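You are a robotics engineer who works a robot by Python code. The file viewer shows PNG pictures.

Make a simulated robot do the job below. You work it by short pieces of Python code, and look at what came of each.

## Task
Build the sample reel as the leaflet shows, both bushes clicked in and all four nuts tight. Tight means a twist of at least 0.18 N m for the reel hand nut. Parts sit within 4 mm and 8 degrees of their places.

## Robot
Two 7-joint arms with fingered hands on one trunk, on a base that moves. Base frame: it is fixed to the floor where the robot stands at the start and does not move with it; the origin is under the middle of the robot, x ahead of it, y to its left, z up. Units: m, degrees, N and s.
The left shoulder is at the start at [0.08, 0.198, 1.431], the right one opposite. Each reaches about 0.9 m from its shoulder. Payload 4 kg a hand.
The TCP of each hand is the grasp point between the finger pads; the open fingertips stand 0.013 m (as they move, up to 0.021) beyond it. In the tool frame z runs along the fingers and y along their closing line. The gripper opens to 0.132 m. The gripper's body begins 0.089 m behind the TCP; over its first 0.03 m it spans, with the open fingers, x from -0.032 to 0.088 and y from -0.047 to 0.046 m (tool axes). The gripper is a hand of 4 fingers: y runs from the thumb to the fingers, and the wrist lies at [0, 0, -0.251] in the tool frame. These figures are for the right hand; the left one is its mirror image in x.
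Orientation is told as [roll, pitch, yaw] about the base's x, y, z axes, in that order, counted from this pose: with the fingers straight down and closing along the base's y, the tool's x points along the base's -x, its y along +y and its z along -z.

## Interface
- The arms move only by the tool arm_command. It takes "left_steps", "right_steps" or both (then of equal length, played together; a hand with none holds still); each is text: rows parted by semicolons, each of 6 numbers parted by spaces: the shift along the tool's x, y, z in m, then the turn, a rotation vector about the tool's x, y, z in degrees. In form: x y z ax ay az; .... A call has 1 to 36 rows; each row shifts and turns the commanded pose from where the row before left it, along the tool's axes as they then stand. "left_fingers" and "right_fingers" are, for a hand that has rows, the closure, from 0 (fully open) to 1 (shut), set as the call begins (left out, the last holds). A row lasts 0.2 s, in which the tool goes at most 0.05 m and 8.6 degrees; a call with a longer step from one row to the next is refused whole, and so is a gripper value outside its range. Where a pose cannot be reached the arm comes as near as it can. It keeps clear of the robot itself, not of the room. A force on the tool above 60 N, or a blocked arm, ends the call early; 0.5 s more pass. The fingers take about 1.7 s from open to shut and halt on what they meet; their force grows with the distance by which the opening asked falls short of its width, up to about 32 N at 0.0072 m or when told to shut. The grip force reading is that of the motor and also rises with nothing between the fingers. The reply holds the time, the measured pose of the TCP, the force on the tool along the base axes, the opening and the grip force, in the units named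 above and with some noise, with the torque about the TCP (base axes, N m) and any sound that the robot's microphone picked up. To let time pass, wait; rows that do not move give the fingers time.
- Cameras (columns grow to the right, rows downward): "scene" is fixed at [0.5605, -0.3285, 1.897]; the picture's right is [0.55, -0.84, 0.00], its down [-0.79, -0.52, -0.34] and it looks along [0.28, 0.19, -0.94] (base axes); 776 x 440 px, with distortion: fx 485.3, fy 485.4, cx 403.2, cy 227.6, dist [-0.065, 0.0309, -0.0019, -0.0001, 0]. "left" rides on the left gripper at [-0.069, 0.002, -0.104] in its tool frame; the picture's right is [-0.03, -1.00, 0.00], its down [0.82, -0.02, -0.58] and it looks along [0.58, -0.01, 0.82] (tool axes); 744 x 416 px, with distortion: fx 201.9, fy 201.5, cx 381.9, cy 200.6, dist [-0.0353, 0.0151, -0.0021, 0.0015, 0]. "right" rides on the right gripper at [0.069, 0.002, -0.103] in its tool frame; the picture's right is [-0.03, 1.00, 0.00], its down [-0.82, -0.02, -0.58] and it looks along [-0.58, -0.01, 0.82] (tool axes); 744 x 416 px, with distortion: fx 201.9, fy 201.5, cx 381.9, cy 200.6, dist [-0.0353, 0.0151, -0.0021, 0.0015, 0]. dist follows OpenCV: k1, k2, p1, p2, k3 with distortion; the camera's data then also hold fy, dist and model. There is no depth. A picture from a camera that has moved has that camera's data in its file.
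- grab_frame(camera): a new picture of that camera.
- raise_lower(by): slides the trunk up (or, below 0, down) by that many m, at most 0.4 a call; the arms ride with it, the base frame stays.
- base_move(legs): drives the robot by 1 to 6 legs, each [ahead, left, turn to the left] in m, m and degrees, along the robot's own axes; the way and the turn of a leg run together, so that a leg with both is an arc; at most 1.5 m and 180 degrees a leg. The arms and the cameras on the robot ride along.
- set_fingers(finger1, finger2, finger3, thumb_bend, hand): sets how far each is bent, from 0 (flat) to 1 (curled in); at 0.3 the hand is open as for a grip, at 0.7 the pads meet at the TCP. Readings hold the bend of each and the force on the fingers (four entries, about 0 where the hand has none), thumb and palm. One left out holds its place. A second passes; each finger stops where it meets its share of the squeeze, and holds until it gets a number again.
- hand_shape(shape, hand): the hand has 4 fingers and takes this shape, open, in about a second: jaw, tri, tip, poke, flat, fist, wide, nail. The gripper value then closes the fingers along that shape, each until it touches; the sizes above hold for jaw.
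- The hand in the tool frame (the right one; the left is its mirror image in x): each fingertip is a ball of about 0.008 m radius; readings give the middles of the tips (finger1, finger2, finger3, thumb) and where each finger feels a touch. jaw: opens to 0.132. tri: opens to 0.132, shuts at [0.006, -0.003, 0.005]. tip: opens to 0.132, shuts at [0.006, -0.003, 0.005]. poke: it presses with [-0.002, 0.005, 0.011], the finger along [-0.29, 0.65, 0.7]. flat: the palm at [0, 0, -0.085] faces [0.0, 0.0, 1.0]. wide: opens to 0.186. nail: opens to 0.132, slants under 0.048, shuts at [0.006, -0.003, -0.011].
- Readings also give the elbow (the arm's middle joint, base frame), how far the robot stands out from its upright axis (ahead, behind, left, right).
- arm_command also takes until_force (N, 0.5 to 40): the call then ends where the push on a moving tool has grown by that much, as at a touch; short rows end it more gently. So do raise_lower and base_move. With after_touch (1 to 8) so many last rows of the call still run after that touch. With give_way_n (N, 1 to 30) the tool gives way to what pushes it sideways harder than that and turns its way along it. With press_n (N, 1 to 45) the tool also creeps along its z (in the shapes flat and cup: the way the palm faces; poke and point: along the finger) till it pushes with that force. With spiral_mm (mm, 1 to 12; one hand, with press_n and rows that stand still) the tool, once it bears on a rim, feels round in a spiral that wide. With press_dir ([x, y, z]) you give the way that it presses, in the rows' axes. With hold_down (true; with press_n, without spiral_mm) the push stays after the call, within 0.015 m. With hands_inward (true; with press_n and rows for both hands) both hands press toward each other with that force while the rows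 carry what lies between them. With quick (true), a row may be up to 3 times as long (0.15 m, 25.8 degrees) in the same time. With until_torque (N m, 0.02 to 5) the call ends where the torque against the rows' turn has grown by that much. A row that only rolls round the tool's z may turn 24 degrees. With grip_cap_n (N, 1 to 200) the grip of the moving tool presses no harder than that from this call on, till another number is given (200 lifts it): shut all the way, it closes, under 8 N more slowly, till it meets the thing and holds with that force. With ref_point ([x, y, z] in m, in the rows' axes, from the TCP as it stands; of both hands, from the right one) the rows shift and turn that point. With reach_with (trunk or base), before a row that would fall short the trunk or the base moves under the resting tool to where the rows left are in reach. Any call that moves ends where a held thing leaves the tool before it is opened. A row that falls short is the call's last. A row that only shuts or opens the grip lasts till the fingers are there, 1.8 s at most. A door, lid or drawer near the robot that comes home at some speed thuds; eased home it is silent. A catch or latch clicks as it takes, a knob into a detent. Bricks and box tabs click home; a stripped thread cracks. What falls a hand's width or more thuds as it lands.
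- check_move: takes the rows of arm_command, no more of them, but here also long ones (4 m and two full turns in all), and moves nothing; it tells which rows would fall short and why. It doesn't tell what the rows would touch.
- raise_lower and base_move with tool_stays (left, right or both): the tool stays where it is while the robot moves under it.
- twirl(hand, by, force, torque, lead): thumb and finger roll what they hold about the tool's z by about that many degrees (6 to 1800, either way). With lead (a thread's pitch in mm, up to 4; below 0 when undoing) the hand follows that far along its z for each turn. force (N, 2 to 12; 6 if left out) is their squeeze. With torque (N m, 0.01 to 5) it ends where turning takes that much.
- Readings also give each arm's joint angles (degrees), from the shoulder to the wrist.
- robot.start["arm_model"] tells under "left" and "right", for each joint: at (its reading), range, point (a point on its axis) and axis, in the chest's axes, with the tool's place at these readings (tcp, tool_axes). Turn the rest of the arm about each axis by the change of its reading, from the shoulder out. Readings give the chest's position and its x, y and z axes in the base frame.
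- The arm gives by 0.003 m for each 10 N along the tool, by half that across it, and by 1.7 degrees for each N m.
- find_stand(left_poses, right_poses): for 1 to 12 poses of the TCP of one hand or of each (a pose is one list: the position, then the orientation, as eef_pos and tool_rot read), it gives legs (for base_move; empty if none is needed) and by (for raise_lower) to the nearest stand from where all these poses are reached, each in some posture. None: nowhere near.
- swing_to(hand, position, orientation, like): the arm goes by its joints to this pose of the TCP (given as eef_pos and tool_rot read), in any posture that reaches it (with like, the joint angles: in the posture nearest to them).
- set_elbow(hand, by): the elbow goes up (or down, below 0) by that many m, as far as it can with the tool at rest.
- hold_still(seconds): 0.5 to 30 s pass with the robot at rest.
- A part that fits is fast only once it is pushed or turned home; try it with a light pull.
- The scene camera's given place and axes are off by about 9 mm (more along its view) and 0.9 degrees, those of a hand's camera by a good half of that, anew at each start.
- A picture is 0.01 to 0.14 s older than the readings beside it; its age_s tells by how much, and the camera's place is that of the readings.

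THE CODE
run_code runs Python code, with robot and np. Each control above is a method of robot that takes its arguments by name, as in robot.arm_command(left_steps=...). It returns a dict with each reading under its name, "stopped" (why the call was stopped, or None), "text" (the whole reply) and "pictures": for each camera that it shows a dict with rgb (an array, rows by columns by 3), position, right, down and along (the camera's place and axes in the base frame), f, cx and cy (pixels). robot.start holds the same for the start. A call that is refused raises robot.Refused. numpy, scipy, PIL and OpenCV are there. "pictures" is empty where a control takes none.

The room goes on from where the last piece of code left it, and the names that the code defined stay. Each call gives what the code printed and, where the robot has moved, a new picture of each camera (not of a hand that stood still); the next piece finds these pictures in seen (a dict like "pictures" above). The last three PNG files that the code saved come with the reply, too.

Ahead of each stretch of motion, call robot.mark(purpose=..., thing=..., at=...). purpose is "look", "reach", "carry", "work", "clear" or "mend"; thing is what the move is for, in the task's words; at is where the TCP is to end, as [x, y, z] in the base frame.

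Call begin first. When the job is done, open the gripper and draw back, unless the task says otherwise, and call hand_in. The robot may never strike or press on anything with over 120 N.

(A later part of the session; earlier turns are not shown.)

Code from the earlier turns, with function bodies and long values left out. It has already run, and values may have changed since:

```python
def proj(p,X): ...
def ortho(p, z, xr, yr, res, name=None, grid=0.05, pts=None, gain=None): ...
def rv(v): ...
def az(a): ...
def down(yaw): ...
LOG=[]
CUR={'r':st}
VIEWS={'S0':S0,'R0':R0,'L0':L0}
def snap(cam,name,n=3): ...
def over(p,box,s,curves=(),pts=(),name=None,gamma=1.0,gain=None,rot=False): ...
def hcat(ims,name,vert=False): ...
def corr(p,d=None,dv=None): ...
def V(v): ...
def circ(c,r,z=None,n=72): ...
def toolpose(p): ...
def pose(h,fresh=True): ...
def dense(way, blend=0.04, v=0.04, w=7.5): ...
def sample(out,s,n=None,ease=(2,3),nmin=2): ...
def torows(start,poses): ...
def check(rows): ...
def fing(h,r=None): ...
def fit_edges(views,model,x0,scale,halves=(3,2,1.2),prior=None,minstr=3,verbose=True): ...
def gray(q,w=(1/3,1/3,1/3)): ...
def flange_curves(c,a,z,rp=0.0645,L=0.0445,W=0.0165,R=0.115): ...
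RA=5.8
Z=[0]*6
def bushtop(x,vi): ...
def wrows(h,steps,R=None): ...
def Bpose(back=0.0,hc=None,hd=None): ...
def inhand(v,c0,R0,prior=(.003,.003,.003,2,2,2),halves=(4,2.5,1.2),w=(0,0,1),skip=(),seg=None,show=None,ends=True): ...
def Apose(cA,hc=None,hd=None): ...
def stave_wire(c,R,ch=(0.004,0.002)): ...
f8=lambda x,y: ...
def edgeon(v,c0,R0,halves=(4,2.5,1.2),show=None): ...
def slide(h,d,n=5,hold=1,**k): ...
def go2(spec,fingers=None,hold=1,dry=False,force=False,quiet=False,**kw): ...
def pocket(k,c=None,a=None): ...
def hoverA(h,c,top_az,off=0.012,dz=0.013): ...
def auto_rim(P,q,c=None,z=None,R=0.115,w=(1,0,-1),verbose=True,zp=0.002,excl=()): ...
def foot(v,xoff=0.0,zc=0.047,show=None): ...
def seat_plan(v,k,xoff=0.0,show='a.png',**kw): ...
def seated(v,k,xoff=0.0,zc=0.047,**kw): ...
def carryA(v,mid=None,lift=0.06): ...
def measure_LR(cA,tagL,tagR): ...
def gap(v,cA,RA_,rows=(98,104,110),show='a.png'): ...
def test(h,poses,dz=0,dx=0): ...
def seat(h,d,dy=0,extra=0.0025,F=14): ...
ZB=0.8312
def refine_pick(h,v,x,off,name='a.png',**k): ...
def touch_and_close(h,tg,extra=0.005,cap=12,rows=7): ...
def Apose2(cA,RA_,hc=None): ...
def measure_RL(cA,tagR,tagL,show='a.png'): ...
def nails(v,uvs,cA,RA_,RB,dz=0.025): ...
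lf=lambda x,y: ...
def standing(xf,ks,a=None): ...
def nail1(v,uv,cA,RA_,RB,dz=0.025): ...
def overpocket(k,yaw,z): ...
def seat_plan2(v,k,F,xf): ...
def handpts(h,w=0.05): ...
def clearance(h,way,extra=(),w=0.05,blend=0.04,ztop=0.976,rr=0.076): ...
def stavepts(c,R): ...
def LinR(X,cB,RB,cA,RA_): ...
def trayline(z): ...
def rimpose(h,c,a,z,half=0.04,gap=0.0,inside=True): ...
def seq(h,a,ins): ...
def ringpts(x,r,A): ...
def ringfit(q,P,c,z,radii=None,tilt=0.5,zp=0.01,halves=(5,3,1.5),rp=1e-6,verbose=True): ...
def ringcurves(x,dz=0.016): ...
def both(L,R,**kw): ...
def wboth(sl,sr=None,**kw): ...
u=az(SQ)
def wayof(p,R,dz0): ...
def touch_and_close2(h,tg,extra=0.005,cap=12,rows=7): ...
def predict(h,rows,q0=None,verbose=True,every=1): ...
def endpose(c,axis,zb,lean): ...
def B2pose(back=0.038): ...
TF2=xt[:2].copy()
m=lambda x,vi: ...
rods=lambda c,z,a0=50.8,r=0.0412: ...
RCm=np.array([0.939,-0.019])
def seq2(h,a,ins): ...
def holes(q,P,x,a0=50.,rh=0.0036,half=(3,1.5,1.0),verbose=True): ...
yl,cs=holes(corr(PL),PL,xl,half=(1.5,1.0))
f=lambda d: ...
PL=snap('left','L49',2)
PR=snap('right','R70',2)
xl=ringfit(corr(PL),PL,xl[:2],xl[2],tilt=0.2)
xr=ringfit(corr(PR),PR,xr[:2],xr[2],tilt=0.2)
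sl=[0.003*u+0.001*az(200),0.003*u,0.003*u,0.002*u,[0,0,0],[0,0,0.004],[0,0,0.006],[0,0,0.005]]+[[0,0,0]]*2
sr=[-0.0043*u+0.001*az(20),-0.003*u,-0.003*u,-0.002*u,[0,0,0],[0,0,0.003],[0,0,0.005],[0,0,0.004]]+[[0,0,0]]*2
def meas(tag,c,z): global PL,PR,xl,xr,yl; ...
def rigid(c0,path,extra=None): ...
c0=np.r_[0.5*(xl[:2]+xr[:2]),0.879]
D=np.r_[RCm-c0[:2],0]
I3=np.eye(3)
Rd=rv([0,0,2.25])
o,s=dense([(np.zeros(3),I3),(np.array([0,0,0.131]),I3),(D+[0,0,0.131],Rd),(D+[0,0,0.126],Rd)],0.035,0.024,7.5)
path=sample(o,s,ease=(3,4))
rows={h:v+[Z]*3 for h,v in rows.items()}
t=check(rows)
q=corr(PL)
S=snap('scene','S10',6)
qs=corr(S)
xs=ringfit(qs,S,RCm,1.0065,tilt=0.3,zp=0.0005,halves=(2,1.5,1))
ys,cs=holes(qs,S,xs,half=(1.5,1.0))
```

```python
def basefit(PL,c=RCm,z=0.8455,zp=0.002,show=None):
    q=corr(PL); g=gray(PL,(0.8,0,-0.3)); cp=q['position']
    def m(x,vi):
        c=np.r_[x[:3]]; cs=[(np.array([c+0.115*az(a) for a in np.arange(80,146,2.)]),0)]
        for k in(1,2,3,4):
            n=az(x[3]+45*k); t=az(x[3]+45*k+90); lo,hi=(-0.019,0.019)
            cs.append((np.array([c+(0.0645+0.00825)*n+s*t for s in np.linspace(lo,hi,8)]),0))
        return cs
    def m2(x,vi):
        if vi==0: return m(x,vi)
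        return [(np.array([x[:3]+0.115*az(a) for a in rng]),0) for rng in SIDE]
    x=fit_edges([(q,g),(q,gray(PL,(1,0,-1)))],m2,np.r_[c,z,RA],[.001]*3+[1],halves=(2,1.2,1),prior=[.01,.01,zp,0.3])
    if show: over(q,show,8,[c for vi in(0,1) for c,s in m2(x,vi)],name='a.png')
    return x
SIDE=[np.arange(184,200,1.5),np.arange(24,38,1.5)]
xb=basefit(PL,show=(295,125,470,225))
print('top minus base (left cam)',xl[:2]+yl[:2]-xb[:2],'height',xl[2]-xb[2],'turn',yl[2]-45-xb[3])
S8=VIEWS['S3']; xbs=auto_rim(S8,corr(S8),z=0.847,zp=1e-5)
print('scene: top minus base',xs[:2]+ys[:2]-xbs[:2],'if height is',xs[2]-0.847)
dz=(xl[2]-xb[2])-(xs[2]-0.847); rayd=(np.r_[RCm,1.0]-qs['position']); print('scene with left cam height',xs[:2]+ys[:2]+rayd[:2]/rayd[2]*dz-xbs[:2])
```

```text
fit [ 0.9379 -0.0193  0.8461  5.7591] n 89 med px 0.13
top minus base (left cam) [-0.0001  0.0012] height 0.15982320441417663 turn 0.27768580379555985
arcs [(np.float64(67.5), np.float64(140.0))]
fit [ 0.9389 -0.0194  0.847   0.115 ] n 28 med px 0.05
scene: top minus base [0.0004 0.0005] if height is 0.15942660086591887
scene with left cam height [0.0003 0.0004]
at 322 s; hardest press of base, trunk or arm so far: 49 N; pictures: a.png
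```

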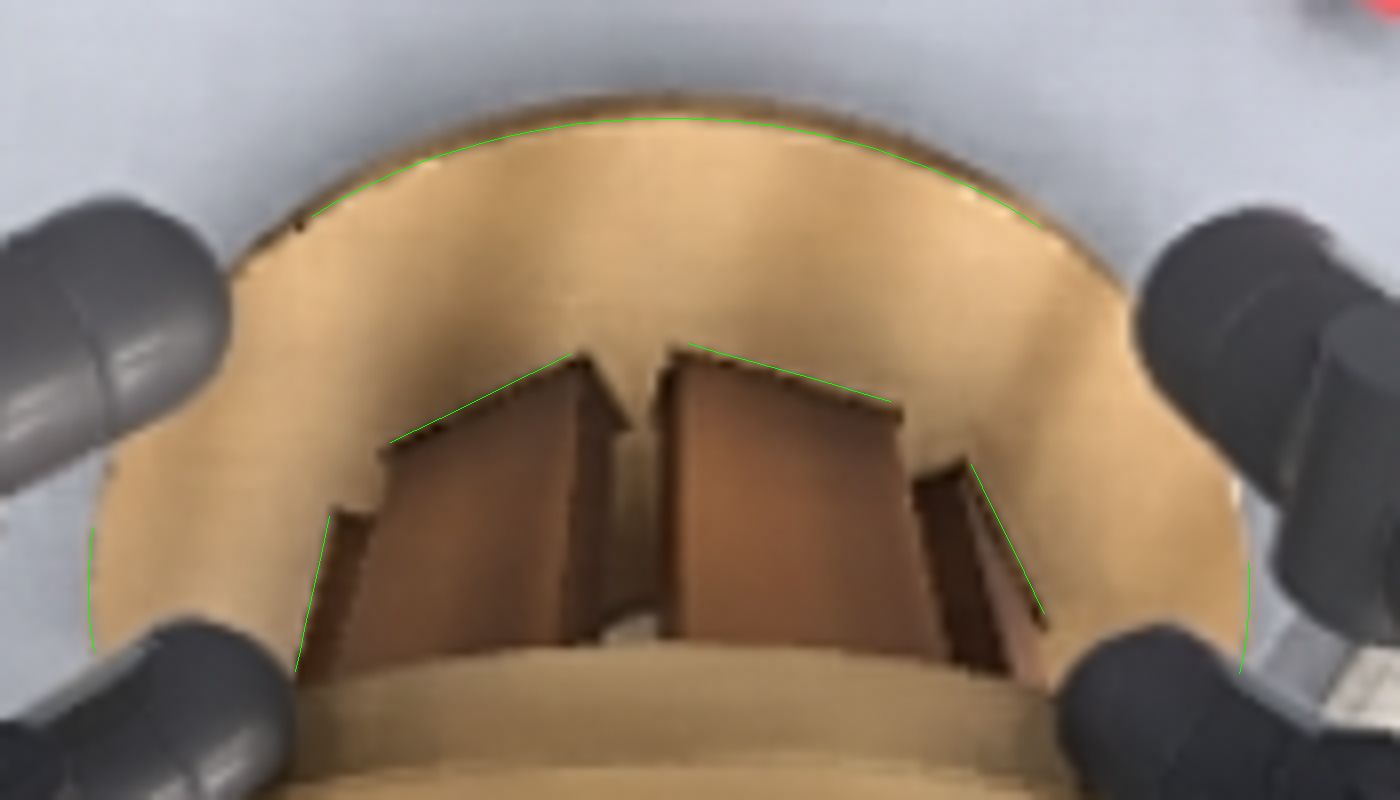

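```python
def shift(d,rot=(0,0,0),n=4,hold=2,sq=0.0,w=None,**kw):
    c0=np.r_[xl[:2],xl[2]-0.008]; d=np.array(d,float); w=np.cumsum(w if w is not None else [1.0]*n); w=w/w[-1]
    lat=np.minimum(1,np.arange(1,len(w)+1)/2.) if len(w)>1 else [1]
    path=[(np.r_[d[:2]*l,d[2]*t],rv(np.array(rot,float)*l)) for t,l in zip(w,lat)]
    rows=rigid(c0,path,extra={'left':lambda t:sq*u*t,'right':lambda t:-sq*u*t})
    return both(rows['left']+[Z]*hold,rows['right']+[Z]*hold,**kw)
def state(tag,z):
    global xb,xs,ys
    meas(tag,xl[:2],z); xb=basefit(PL,c=xb[:2],z=xb[2])
    print('LEFT: top minus base',(xl[:2]+yl[:2]-xb[:2]).round(4),'height %.4f'%(xl[2]-xb[2]),'turn %.2f'%(yl[2]-45-xb[3]),'tilt',xl[3:5].round(2))
    S=snap('scene','S'+tag,4); qs=corr(S); zz=0.847+xl[2]-xb[2]
    xs=ringfit(qs,S,xl[:2],zz,tilt=0.3,zp=0.0002,halves=(2,1.5,1),verbose=False); ys,cs=holes(qs,S,xs,half=(1.5,1.0),verbose=False)
    print('SCENE: top minus base',(xs[:2]+ys[:2]-xbs[:2]).round(4),'turn %.2f'%(ys[2]-50.8),'tilt',xs[3:5].round(2))
r=shift([-0.0002,-0.0007,-0.014],rot=(0.45,-0.1,-0.2),w=[1,1.5,1.3,0.7],sq=0.0005)
state('f3',xl[2]-0.014)
```

```text
t=323.4 stopped: None
  L [0.8885, 0.1016, 0.9912] [-0.1, -1.2, 112.1] F [-5.3, 13.9, -1.9] M [0.15, 0.08, 0.07] w 0.0639 g 0.0 q [-5.4, 4.1, 71.9, 33.8, 123.4, 141.8, -33.0] chest z 1.3483
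  R [0.9892, -0.1422, 0.99] [-0.2, -0.1, -68.2] F [5.4, -14.4, -2.6] M [-0.11, -0.08, 0.04] w 0.0638 g 0.0 q [-10.6, 33.0, 46.0, 23.8, 46.1, -129.0, 40.0] chest z 1.3483
  * left_mean force : [-5.0, 14.71, -2.37]
  * left_touch : [None, [0.023, 0.0375, 0.0052], [0.0227, -0.0378, 0.0039], None]
  * right_mean force : [5.25, -14.63, -2.16]
  * right_touch : [[0.0226, 0.0379, 0.0049], None, None, [0.0227, -0.0384, 0.0037]]
  * hardest press of base, trunk or arm so far : 49 N
  * stops so far : 1
fit [ 0.9386 -0.0187  0.9913 -0.052   0.3878  0.0883  0.1041] n 177 med px 0.02
  arcs [(np.float64(90.0), np.float64(136.0)), (np.float64(234.0), np.float64(354.0))]
fit [ 0.9389 -0.0194  0.9931 -0.6296 -0.0581  0.0883  0.1041] n 105 med px 0.02
  arcs [(np.float64(242.0), np.float64(338.0))]
fit [-0.0002  0.0004 50.9708  0.0411  0.0033  0.01  ] n 126 med px 0.07
left [0.8888 0.1031 0.99  ] flange in tool [ 0.1315  0.     -0.0041]
right [ 0.9879 -0.1416  0.9913] flange in tool [ 0.1317 -0.0002 -0.0027]
fit [ 0.938  -0.0186  0.8461  5.7609] n 85 med px 0.13
LEFT: top minus base [0.0004 0.0003] height 0.1451 turn 0.21 tilt [-0.05  0.39]
SCENE: top minus base [ 0.0006 -0.0004] turn 0.26 tilt [-0.11  0.65]
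at 323 s; hardest press of base, trunk or arm so far: 49 N; pictures: scene, right, left
```

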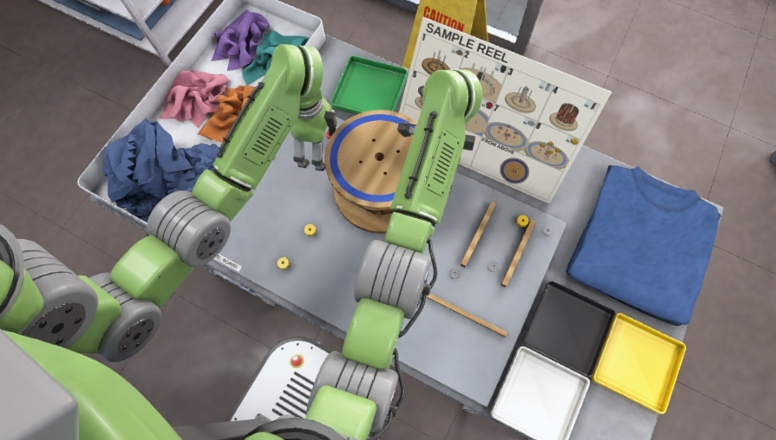

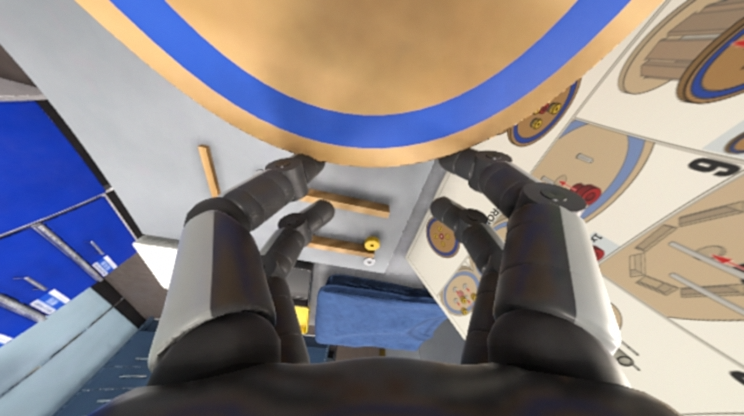

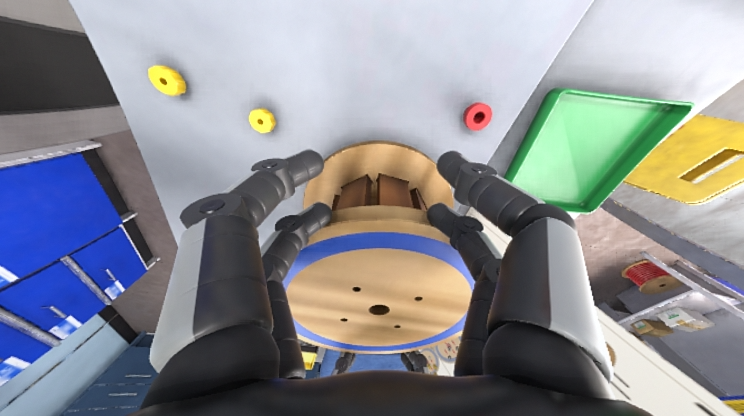

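```python
r=shift([-0.0004,0,-0.009],rot=(0,-0.2,-0.15),w=[0.7,1,1,1],hold=2)
state('f4',xl[2]-0.008)
```

```text
t=324.8 stopped: None
  L [0.889, 0.1034, 0.9809] [-0.5, -0.9, 112.2] F [-6.1, 14.0, -2.3] M [0.1, 0.08, 0.0] w 0.0638 g 0.2 q [-5.4, 3.3, 70.3, 35.8, 124.9, 140.0, -31.6] chest z 1.3483
  R [0.9882, -0.1408, 0.9811] [0.2, -0.6, -68.2] F [5.8, -13.6, -2.0] M [-0.12, -0.01, 0.13] w 0.0638 g 0.0 q [-10.8, 32.0, 45.5, 24.9, 44.8, -127.5, 39.1] chest z 1.3483
  * left_mean force : [-5.88, 13.81, -2.02]
  * left_touch : [None, [0.023, 0.0381, 0.0048], [0.0229, -0.0381, 0.0066], None]
  * right_mean force : [5.26, -14.31, -1.71]
  * right_touch : [[0.0229, 0.0376, 0.0047], None, None, [0.0235, -0.0377, 0.0043]]
  * hardest press of base, trunk or arm so far : 49 N
  * stops so far : 1
fit [ 0.939  -0.0184  0.9807 -0.2781 -0.0046  0.0883  0.1041] n 175 med px 0.03
  arcs [(np.float64(90.0), np.float64(136.0)), (np.float64(234.0), np.float64(352.0))]
fit [ 0.938  -0.0187  0.9824 -0.7685 -0.2801  0.0883  0.1041] n 103 med px 0.10
  arcs [(np.float64(244.0), np.float64(338.0))]
fit [-0.0003  0.0005 50.7069  0.041   0.0033  0.01  ] n 126 med px 0.08
left [0.8893 0.1034 0.9792] flange in tool [ 0.1315  0.     -0.0036]
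right [ 0.9869 -0.1411  0.9815] flange in tool [ 0.1318  0.0001 -0.0025]
fit [ 0.9385 -0.0185  0.8453  5.7426] n 80 med px 0.21
LEFT: top minus base [0.0003 0.0006] height 0.1355 turn -0.04 tilt [-0.28 -0.  ]
SCENE: top minus base [ 0.0008 -0.    ] turn -0.04 tilt [-0.42  0.22]
at 325 s; hardest press of base, trunk or arm so far: 49 N; pictures: scene, right, left
```

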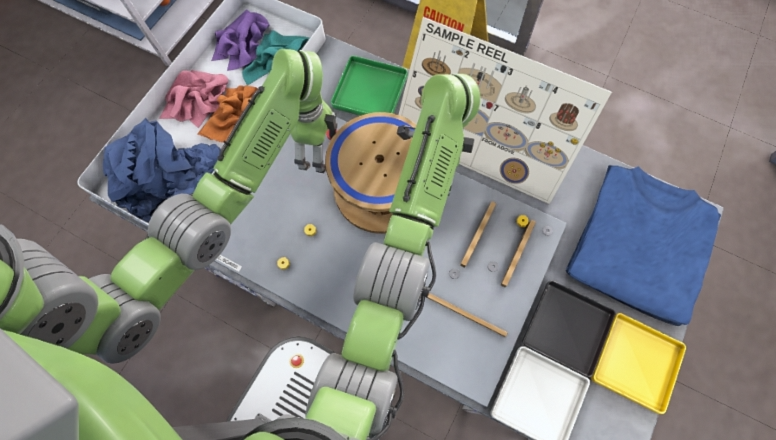

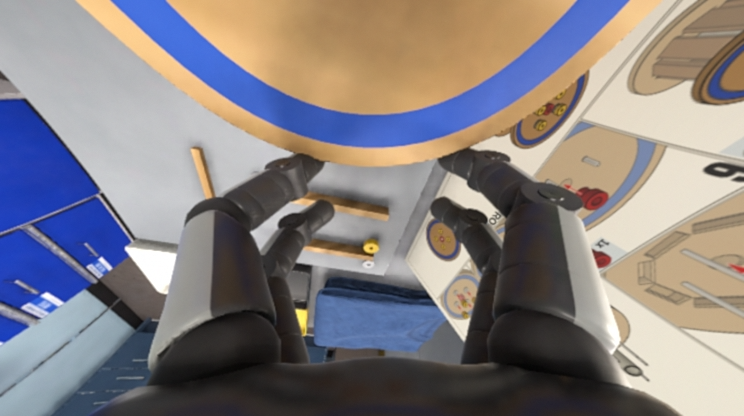

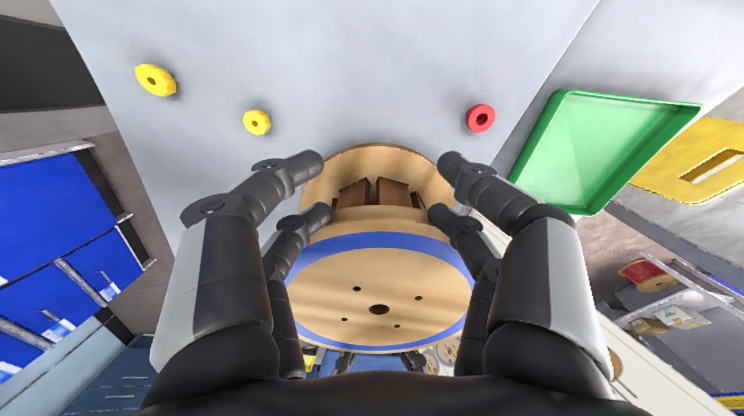

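```python
r=shift([-0.0002,-0.0002,-0.030],rot=(0.2,0,0),w=[1,1.2,1.2,1.2,1,0.8,0.7,0.7,0.6],hold=2,until_force=6)
state('f5',xb[2]+0.110)
over(corr(PL),(295,125,470,355),5,ringcurves(xl),name='a.png')
```

```text
t=327.2 stopped: None
  L [0.8888, 0.1032, 0.9524] [-0.8, -1.0, 112.2] F [-5.9, 17.3, 1.8] M [0.05, 0.06, 0.04] w 0.0639 g 0.0 q [-5.4, 3.1, 65.1, 38.6, 128.3, 135.1, -28.2] chest z 1.3481
  R [0.9871, -0.141, 0.9512] [0.3, -0.2, -68.4] F [5.7, -15.5, 1.9] M [-0.09, 0.04, 0.04] w 0.0636 g 0.0 q [-10.6, 31.8, 41.4, 26.0, 42.0, -122.3, 36.1] chest z 1.3481
  * left_mean force : [-5.75, 16.44, 1.12]
  * left_touch : [None, [0.0232, 0.0363, 0.0047], [0.0231, -0.0384, 0.0047], None]
  * right_mean force : [6.38, -16.33, 0.81]
  * right_touch : [[0.0238, 0.0375, 0.0047], None, None, [0.0232, -0.0376, 0.0045]]
  * hardest press of base, trunk or arm so far : 49 N
  * stops so far : 1
fit [ 0.9388 -0.0188  0.9532 -0.0068 -0.0806  0.0883  0.1041] n 159 med px 0.02
  arcs [(np.float64(90.0), np.float64(136.0)), (np.float64(236.0), np.float64(254.0)), (np.float64(264.0), np.float64(304.0)), (np.float64(314.0), np.float64(354.0))]
fit [ 0.9381 -0.0192  0.9555 -0.5043 -0.3393  0.0883  0.1041] n 105 med px 0.10
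  arcs [(np.float64(242.0), np.float64(338.0))]
fit [-0.0003  0.0007 53.5061  0.0412  0.0023  0.0099] n 126 med px 0.19
left [0.8886 0.1027 0.9512] flange in tool [ 0.1315 -0.0006 -0.0043]
right [ 0.9869 -0.1413  0.9534] flange in tool [ 0.1315 -0.0004 -0.0027]
fit [ 0.938  -0.018   0.8487  5.7483] n 68 med px 0.13
LEFT: top minus base [ 0.0005 -0.0001] height 0.1045 turn 2.76 tilt [-0.01 -0.08]
SCENE: top minus base [0.0011 0.0005] turn 0.09 tilt [ 0.07 -0.19]
at 327 s; hardest press of base, trunk or arm so far: 49 N; pictures: scene, right, left, a.png
```

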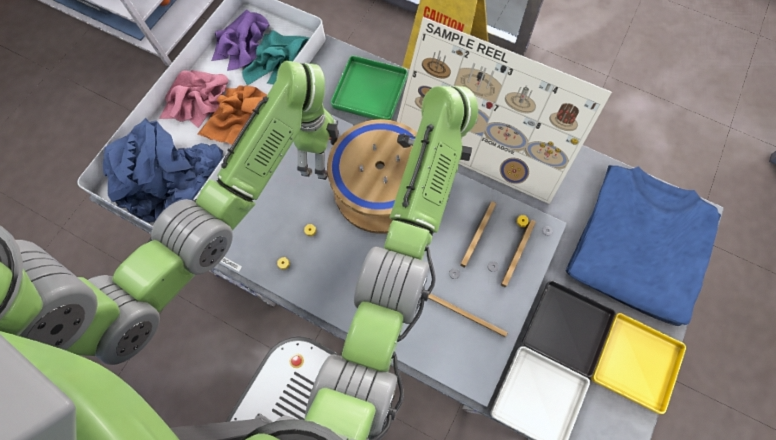

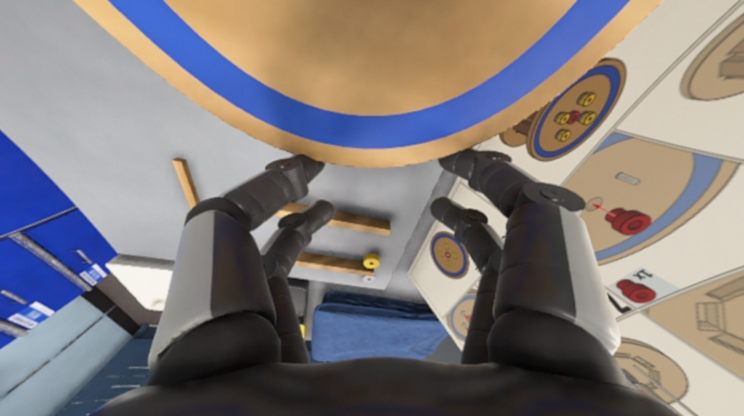

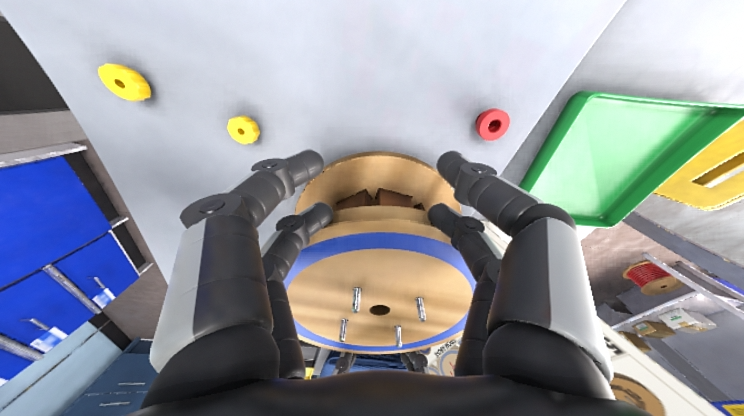

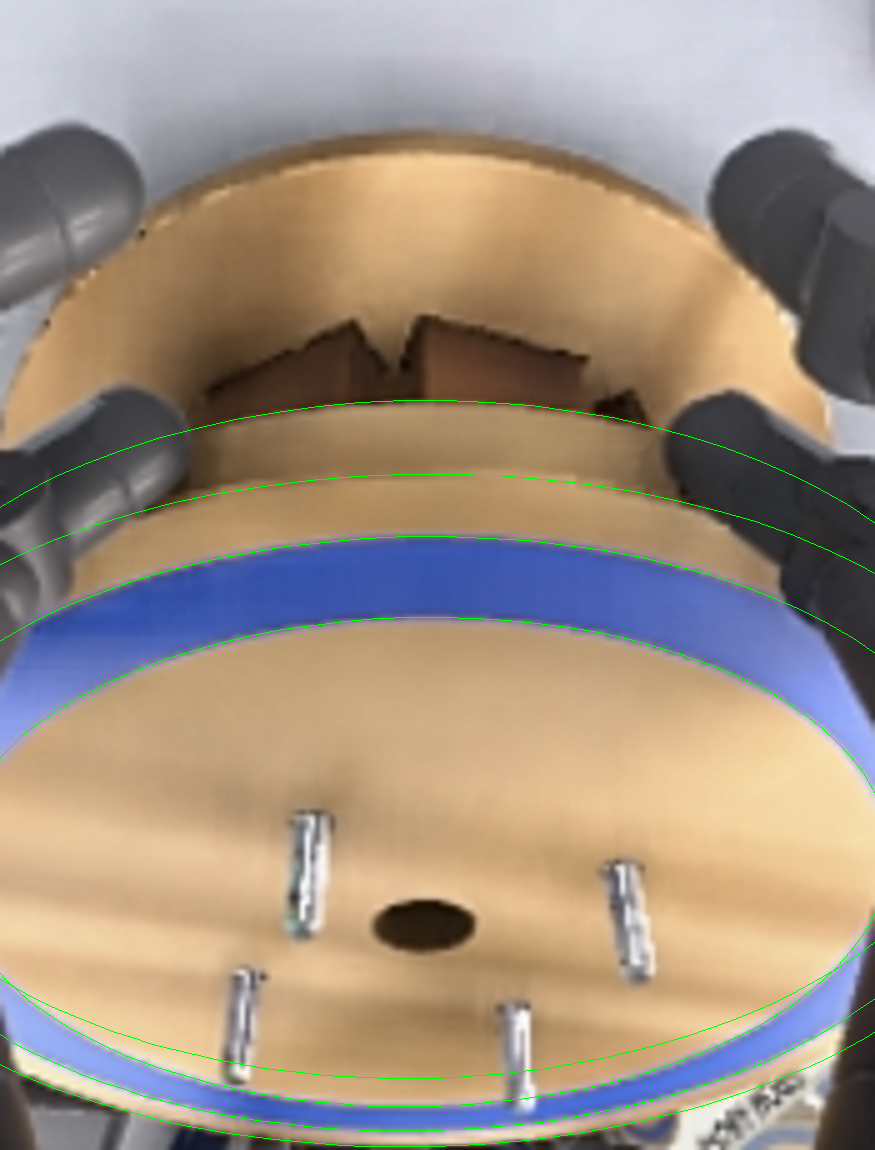

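```python
for r in LOG:
    t=r.get('clock',0)
    if 3<t<60:
        for h in('left','right'):
            if h+'_eef_pos' in r and (h+'_touch' in r or 'sound' in r['text'] or 'click' in r['text'] or 'snap' in r['text']):
                print(t,h,r[h+'_eef_pos'],r[h+'_tool_rot'],'F',r[h+'_contact_force'],'w',r[h+'_grip_width'],r[h+'_shape'],r.get(h+'_touch'),r[h+'_finger forces'][:5],[l for l in r['text'].split('\n') if 'sound' in l or 'snap' in l or 'click' in l])
```

```text
19.6 right [0.6354, 0.1065, 0.8779] [-0.1, 70.1, -92.1] F [-0.6, -1.1, 4.1] w 0.1186 fingers [None, [-0.0177, 0.0142, 0.0076], [-0.0181, -0.0127, 0.01], None] [0.0, 5.2, 6.1, 0.1, 0.1] []
20.7 right [0.6353, 0.1029, 0.8756] [-0.1, 70.1, -92.1] F [-0.3, -2.0, 4.8] w 0.1193 fingers [None, [-0.0192, 0.0141, 0.0084], [-0.0182, -0.0138, 0.0103], None] [0.1, 4.9, 6.2, 0.0, 0.1] []
24.6 right [0.9374, -0.0223, 1.032] [0.9, 69.8, -128.9] F [-0.3, -0.2, -1.6] w 0.1191 fingers [None, [-0.0192, 0.0141, 0.0087], [-0.018, -0.0135, 0.0097], None] [0.0, 5.4, 5.3, 0.0, 0.1] []
26.9 right [0.9344, -0.024, 0.9033] [-0.9, 76.7, -130.7] F [0.6, 0.6, -1.7] w 0.1191 fingers [None, [-0.0195, 0.0138, 0.0083], [-0.0182, -0.0144, 0.0095], None] [0.0, 5.5, 5.5, 0.0, 0.0] []
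29.0 left [0.8749, 0.2029, 0.9617] [0.0, 0.1, 172.7] F [-0.3, 0.0, -0.2] w 0.0598 jaw None [0.0, 0.1, 0.0, 0.0, 0.0] ['heard: snap']
29.0 right [0.9357, -0.0246, 0.8798] [-0.4, 77.0, -130.3] F [1.5, 1.1, 3.6] w 0.1191 fingers [None, [-0.0187, 0.0147, 0.0083], [-0.0182, -0.0148, 0.0097], None] [0.0, 5.8, 5.3, 0.0, 0.2] ['heard: snap']
30.1 right [0.9347, -0.0241, 0.8798] [-0.9, 76.7, -130.8] F [0.7, 1.4, -1.3] w 0.1191 fingers [None, [-0.0188, 0.0141, 0.0094], [-0.0184, -0.0144, 0.01], None] [0.0, 5.1, 5.4, 0.0, 0.0] []
31.2 right [0.9338, -0.024, 0.8832] [-1.0, 76.6, -130.8] F [-0.5, 0.3, -5.5] w 0.1191 fingers [None, [-0.0194, 0.0137, 0.0087], [-0.0188, -0.0138, 0.0099], None] [0.0, 5.3, 5.2, 0.0, 0.0] []
31.9 right [0.9344, -0.0246, 0.8803] [-0.8, 76.6, -130.7] F [-1.0, -1.8, -3.5] w 0.1191 fingers [None, [-0.0198, 0.0143, 0.0092], [-0.0181, -0.0149, 0.0098], None] [0.1, 5.6, 5.2, 0.0, 0.0] []
40.5 right [0.9281, -0.4205, 0.9116] [0.2, 0.0, -129.3] F [0.2, 0.6, 0.6] w 0.0157 jaw [[0.0138, 0.0111, 0.0057], [-0.0127, 0.0132, 0.005], [-0.0143, -0.0132, 0.0062], [0.0146, -0.0117, 0.0055]] [1.7, 0.8, 1.4, 0.1, 1.5] []
45.2 right [0.9402, -0.0212, 1.063] [-0.1, 0.0, -129.1] F [0.8, -0.5, 0.5] w 0.0158 jaw [[0.0149, 0.0102, 0.005], [-0.0157, 0.0116, 0.0048], [-0.0151, -0.0122, 0.0046], [0.015, -0.0104, 0.0045]] [11.6, 9.5, 11.1, 0.1, 9.6] []
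47.5 right [0.9381, -0.0196, 0.9548] [0.0, 0.0, -129.1] F [-0.4, -0.4, -0.6] w 0.0159 jaw [[0.0155, 0.01, 0.0051], [-0.0151, 0.0112, 0.0043], [-0.0154, -0.0116, 0.0045], [0.0153, -0.0103, 0.0046]] [12.0, 10.8, 11.2, 0.1, 11.0] []
50.4 right [0.9417, -0.0201, 0.9266] [-0.2, 0.0, -129.1] F [-2.2, -0.1, 0.9] w 0.016 jaw [[0.0157, 0.0101, 0.0051], [-0.015, 0.011, 0.0044], [-0.0148, -0.0108, 0.0039], [0.0152, -0.0108, 0.0054]] [13.9, 12.8, 14.2, 0.0, 13.4] []
51.7 right [0.9394, -0.0198, 0.9263] [0.0, 0.1, -129.2] F [0.6, 0.2, 2.5] w 0.016 jaw [[0.0151, 0.0094, 0.0049], [-0.0156, 0.0111, 0.0038], [-0.015, -0.0119, 0.0032], [0.0142, -0.0108, 0.0042]] [16.9, 14.4, 16.1, 0.1, 14.6] []
at 327 s; hardest press of base, trunk or arm so far: 49 N; pictures: none, as the robot has not moved
```

```python
def zoom(v,X,half=22,s=9,curves=(),gamma=1.0):
    q=V(v); u_=proj(q,np.array(X,float)); return over(q,(u_[0]-half,u_[1]-half,u_[0]+half,u_[1]+half),s,curves,gamma=gamma)
def vis(X,maxd=0.3):
    out=[]
    for k,v in VIEWS.items():
        if v['cam']=='scene': continue
        q=V(k); d=np.array(X)-q['position']; u_=proj(q,np.array(X,float))
        if d@q['along']>0.03 and np.linalg.norm(d)<maxd and 20<u_[0]<724 and 15<u_[1]<330: out.append((round(np.linalg.norm(d),3),k,np.round(u_).astype(int).tolist(),round(np.degrees(np.arcsin(-d[2]/np.linalg.norm(d))))))
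    return sorted(out)
print(vis([1.047,-0.343,0.84],0.22)); print(vis([0.757,0.058,0.84],0.24)); print(vis([0.9865,0.161,0.845],0.28))
hcat([zoom('R46',[1.047,-0.341,0.840],28,9),zoom('R47',[1.047,-0.341,0.840],28,9),zoom('R64',[0.757,0.058,0.84],56,4.5)],'a.png')
hcat([zoom(v,[0.9865,0.161,0.843],22,11) for v in('L41','Lf5','L42')],'b.png')
```

```text
[(np.float64(0.151), 'R46', [434, 223], 46), (np.float64(0.157), 'R45', [430, 215], 49), (np.float64(0.16), 'R47', [430, 208], 50), (np.float64(0.169), 'R44', [422, 200], 53)]
[(np.float64(0.125), 'L10', [241, 103], 57), (np.float64(0.136), 'L9', [250, 93], 59), (np.float64(0.183), 'R4', [583, 279], 46), (np.float64(0.184), 'R6', [578, 272], 46), (np.float64(0.185), 'R5', [582, 277], 46), (np.float64(0.209), 'L14', [130, 201], 30), (np.float64(0.214), 'L13', [145, 189], 33), (np.float64(0.226), 'R59', [324, 238], 44), (np.float64(0.227), 'R60', [324, 238], 44), (np.float64(0.228), 'L46', [241, 43], 61), (np.float64(0.228), 'R3', [520, 267], 55), (np.float64(0.229), 'R51', [327, 242], 45), (np.float64(0.23), 'R28', [251, 104], 31), (np.float64(0.23), 'R52', [329, 242], 45), (np.float64(0.23), 'R67', [337, 235], 43), (np.float64(0.23), 'R68', [337, 235], 43), (np.float64(0.23), 'R9', [60, 307], 33), (np.float64(0.231), 'R10', [67, 307], 34), (np.float64(0.231), 'R12', [73, 304], 34), (np.float64(0.231), 'R32', [251, 100], 31), (np.float64(0.231), 'R42', [327, 243], 45), (np.float64(0.234), 'R11', [75, 307], 34), (np.float64(0.235), 'R23', [252, 102], 30), (np.float64(0.237), 'R37', [332, 249], 47), (np.float64(0.237), 'R38', [333, 249], 47), (np.float64(0.238), 'R30', [526, 67], 58)]
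[(np.float64(0.193), 'L6', [346, 283], 32), (np.float64(0.198), 'L5', [349, 273], 34), (np.float64(0.22), 'L20', [514, 50], 61), (np.float64(0.24), 'L19', [503, 48], 64), (np.float64(0.242), 'Lf5', [491, 124], 59), (np.float64(0.266), 'Lf4', [479, 118], 62), (np.float64(0.27), 'L41', [468, 211], 46), (np.float64(0.276), 'Lf3', [476, 117], 63)]
at 327 s; hardest press of base, trunk or arm so far: 49 N; pictures: a.png, b.png
```

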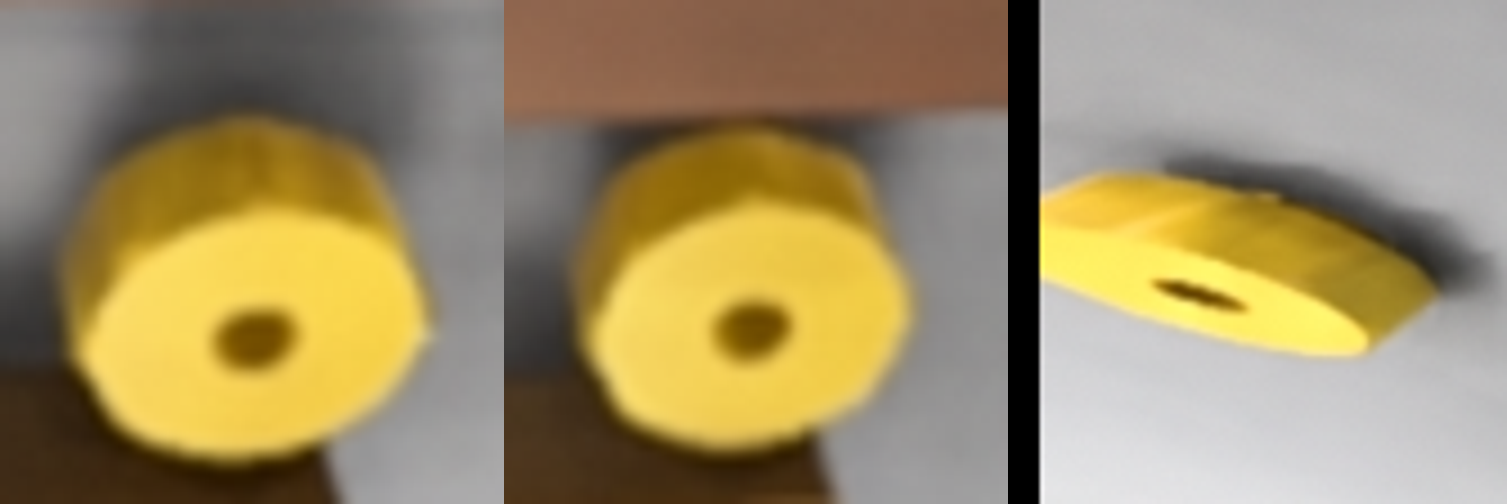

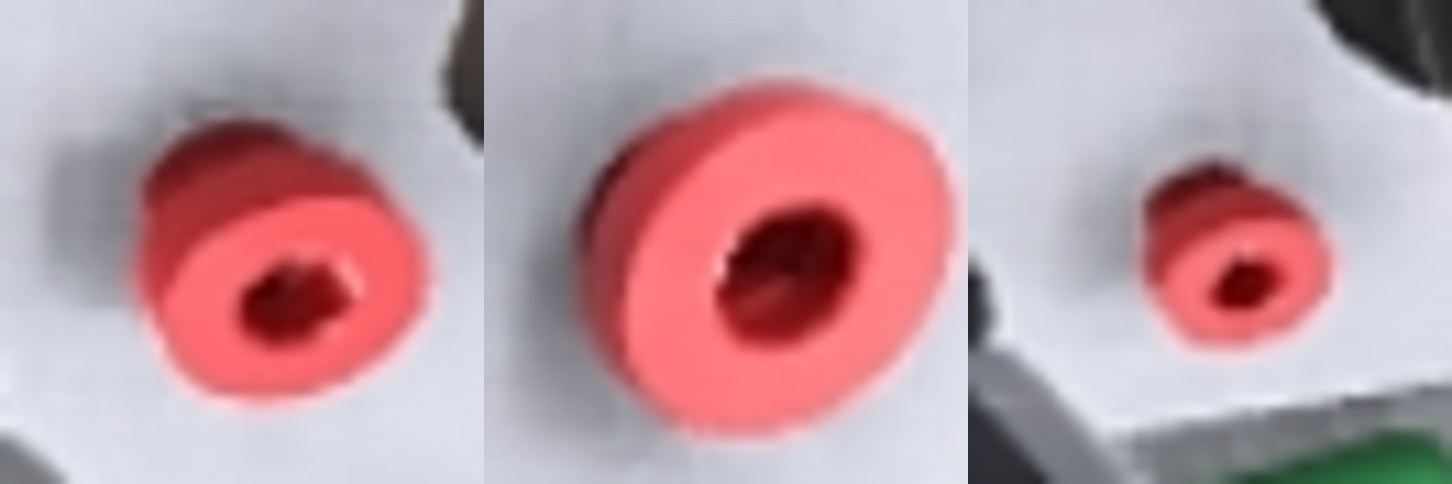

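```python
def C3(c,r,z,n=48): return np.array([np.r_[c[:2],z]+r*az(a) for a in np.linspace(0,360,n+1)])
def cylfit(v,c,r,ztop,zbot,w,zb_p=0.0005,rh=None,show=True,half=30,s=8,halves=(4,2,1.2),ztp=0.003,rp=0.002):
    P=VIEWS[v]; q=V(v); g=gray(P,w); a0=np.degrees(np.arctan2(*(q['position'][:2]-np.array(c[:2]))[::-1]))
    def m(x,vi):
        cs=[np.array([np.r_[x[:2],x[3]]+x[2]*az(a) for a in a0+np.arange(95,266,7.5)]),np.array([np.r_[x[:2],x[4]]+x[2]*az(a) for a in a0+np.arange(-75,76,7.5)])]
        return [(c_,0) for c_ in cs] if vi==0 else [(np.array([np.r_[x[:2],x[3]]+x[2]*az(a) for a in a0+np.arange(-70,71,7.5)]),0),(C3(x,x[5],x[3],20),0)]
    x=fit_edges([(q,g),(q,gray(P,(0.4,0.6,0)))],m,np.r_[c[:2],r,ztop,zbot,rh],[.001]*6,halves=halves,prior=[.01,.01,rp,ztp,zb_p,.001])
    return x,zoom(v,np.r_[x[:2],0.5*(x[3]+x[4])],half,s,[c_ for vi in(0,1) for c_,s_ in m(x,vi)])
ims=[]
for v,c,zb in(('L10',[0.757,0.058],ZB-0.002),('L9',[0.757,0.058],ZB-0.002),('R46',[1.045,-0.341],ZB+0.002)):
    x,im=cylfit(v,c,0.0138,zb+0.013,zb,(0.5,0.5,-1),rh=0.003,half=45 if v[0]=='L' else 30,s=5.5 if v[0]=='L' else 8.25); ims.append(im); print(v,'h %.4f'%(x[3]-x[4]))
hcat(ims,'a.png')
ims=[]
for v in('L6','L5','L41'):
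    x,im=cylfit(v,[0.9865,0.161],0.014,0.851,0.842,(1,-0.5,-0.5),zb_p=0.002,ztp=0.0005,rh=0.006,half=22,s=11,halves=(3,1.5,1)); ims.append(im); print(v,'h %.4f'%(x[3]-x[4]))
hcat(ims,'b.png')
```

```text
fit [0.7581 0.0551 0.0132 0.8409 0.8292 0.0034] n 90 med px 0.12
L10 h 0.0116
fit [0.7583 0.0562 0.0129 0.8405 0.8292 0.0034] n 90 med px 0.15
L9 h 0.0113
fit [ 1.0465 -0.3453  0.0132  0.8443  0.8332  0.0031] n 90 med px 0.11
R46 h 0.0111
fit [0.9892 0.1614 0.0146 0.8511 0.8413 0.0063] n 90 med px 0.12
L6 h 0.0097
fit [0.9872 0.1619 0.0146 0.851  0.8415 0.006 ] n 90 med px 0.13
L5 h 0.0095
fit [0.9868 0.1628 0.0145 0.8511 0.8395 0.0058] n 90 med px 0.12
L41 h 0.0116
at 327 s; hardest press of base, trunk or arm so far: 49 N; pictures: a.png, b.png
```

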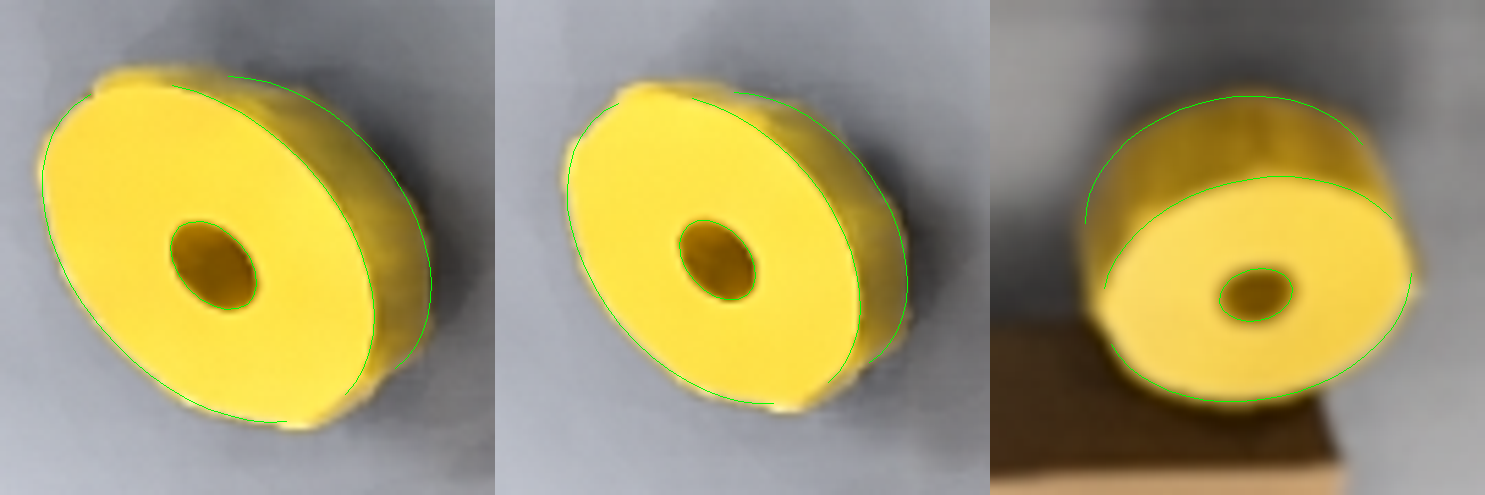

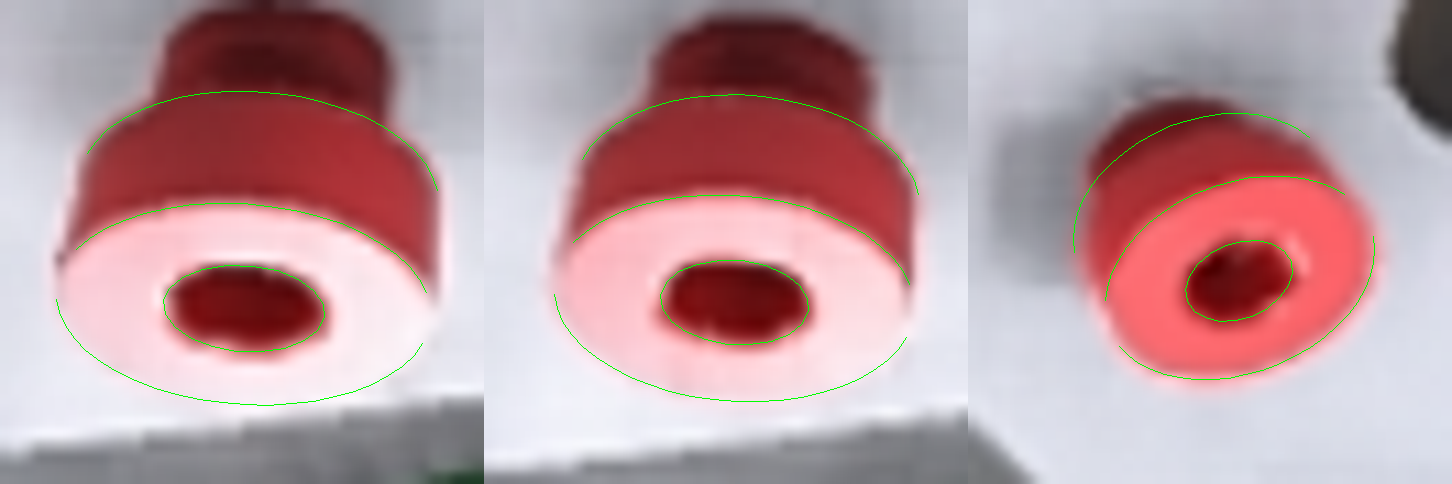

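```python
S=VIEWS['Sf5']; qs=corr(S)
ortho(qs,ZB+0.002,(0.80,1.10),(-0.45,-0.22),0.0003,name='a.png',grid=0.02,pts=[C3(c,0.012,0) for c in([0.855,-0.268],[0.915,-0.3396],[1.06,-0.404])])
BU=np.array([0.9868,0.162])
for y in (70,110,200): print(y,test('left',[(np.r_[BU,0.98],down(y)),(np.r_[BU,0.853],down(y))]))
for dz in (0,-0.05,-0.1):
    print(dz,'wR',test('right',[(np.array([1.06,-0.422,0.95]),down(-85)),(np.array([1.06,-0.422,0.835]),down(-85))],dz=dz)[:120])
print('rod50',test('right',[(np.array([0.9645+0.011,0.0124+0.014,1.0]),down(50)),(np.array([0.9645+0.011,0.0124+0.014,0.955]),down(50))]))
```

```text
70 every row is in reach
110 every row is in reach
200 every row is in reach
0 wR right hand would fall short: row 1, 2 (row 1: the arm is stretched; short by 0.008 m and 0.0 degrees; the last pose is i
-0.05 wR right hand would fall short: row 2 (row 2: the arm is stretched; short by 0.077 m and 0.0 degrees; the last pose is in r
-0.1 wR right hand would fall short: row 2 (row 2: the arm is stretched; short by 0.038 m and 0.0 degrees; the last pose is in r
rod50 every row is in reach
at 327 s; hardest press of base, trunk or arm so far: 49 N; pictures: scene, a.png
```

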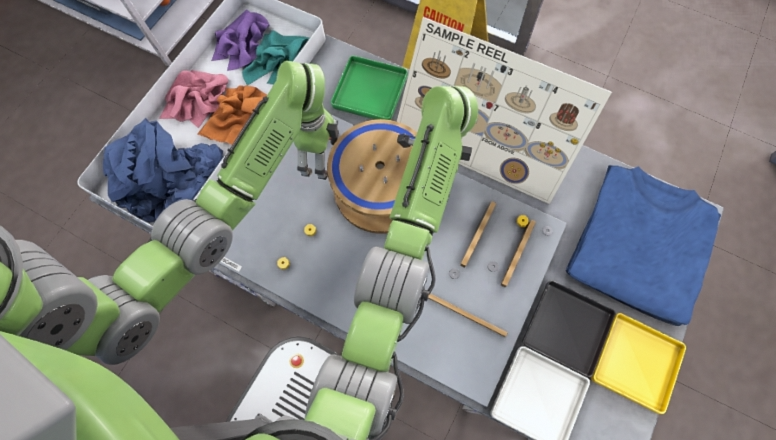

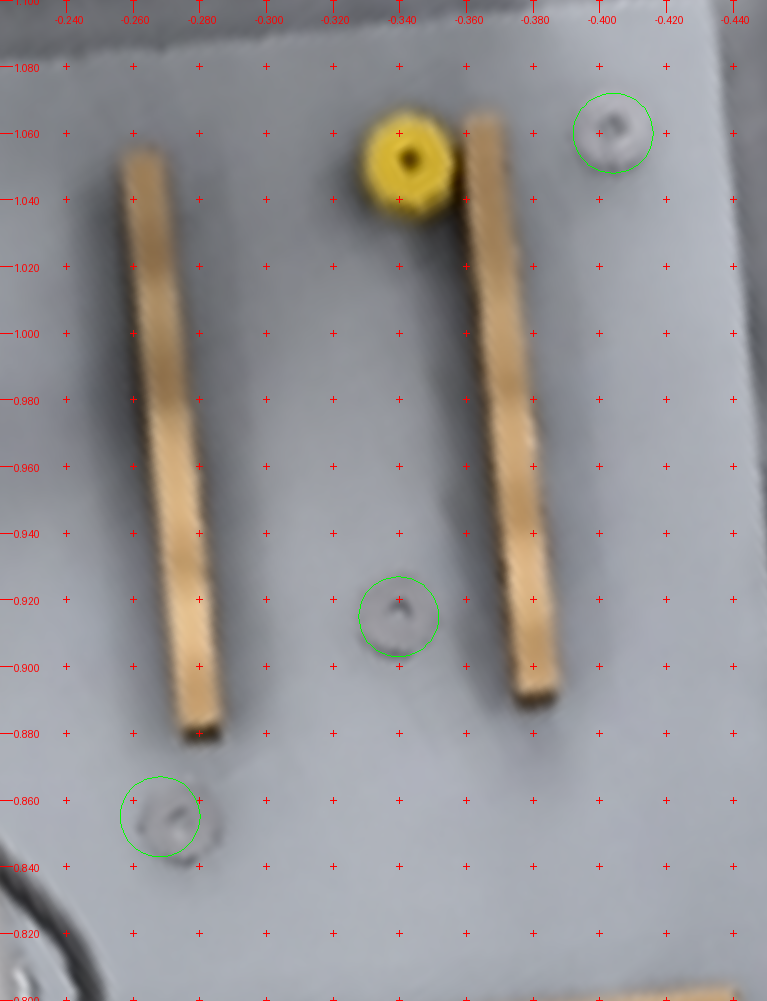

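```python
over(V('S0'),(150,200,560,440),3.4,name='a.png',gamma=0.7)
hcat([over(V('R0'),(0,0,744,416),1.0,gamma=0.7),over(V('L0'),(0,0,744,416),1.0,gamma=0.7)],'b.png')
hcat([over(V('L32'),(0,0,372,416),1.9,gamma=0.7),over(V('R57'),(0,0,372,416),1.9,gamma=0.7)],'c.png')
print(robot.start['stands out'],CUR['r']['stands out'],CUR['r']['robot x, y, heading'])
```

```text
[0.52, 0.275, 0.275, 0.342] [0.717, 0.275, 0.275, 0.277] [0.3394, -0.0995, 5.0]
at 327 s; hardest press of base, trunk or arm so far: 49 N; pictures: a.png, b.png, c.png
```

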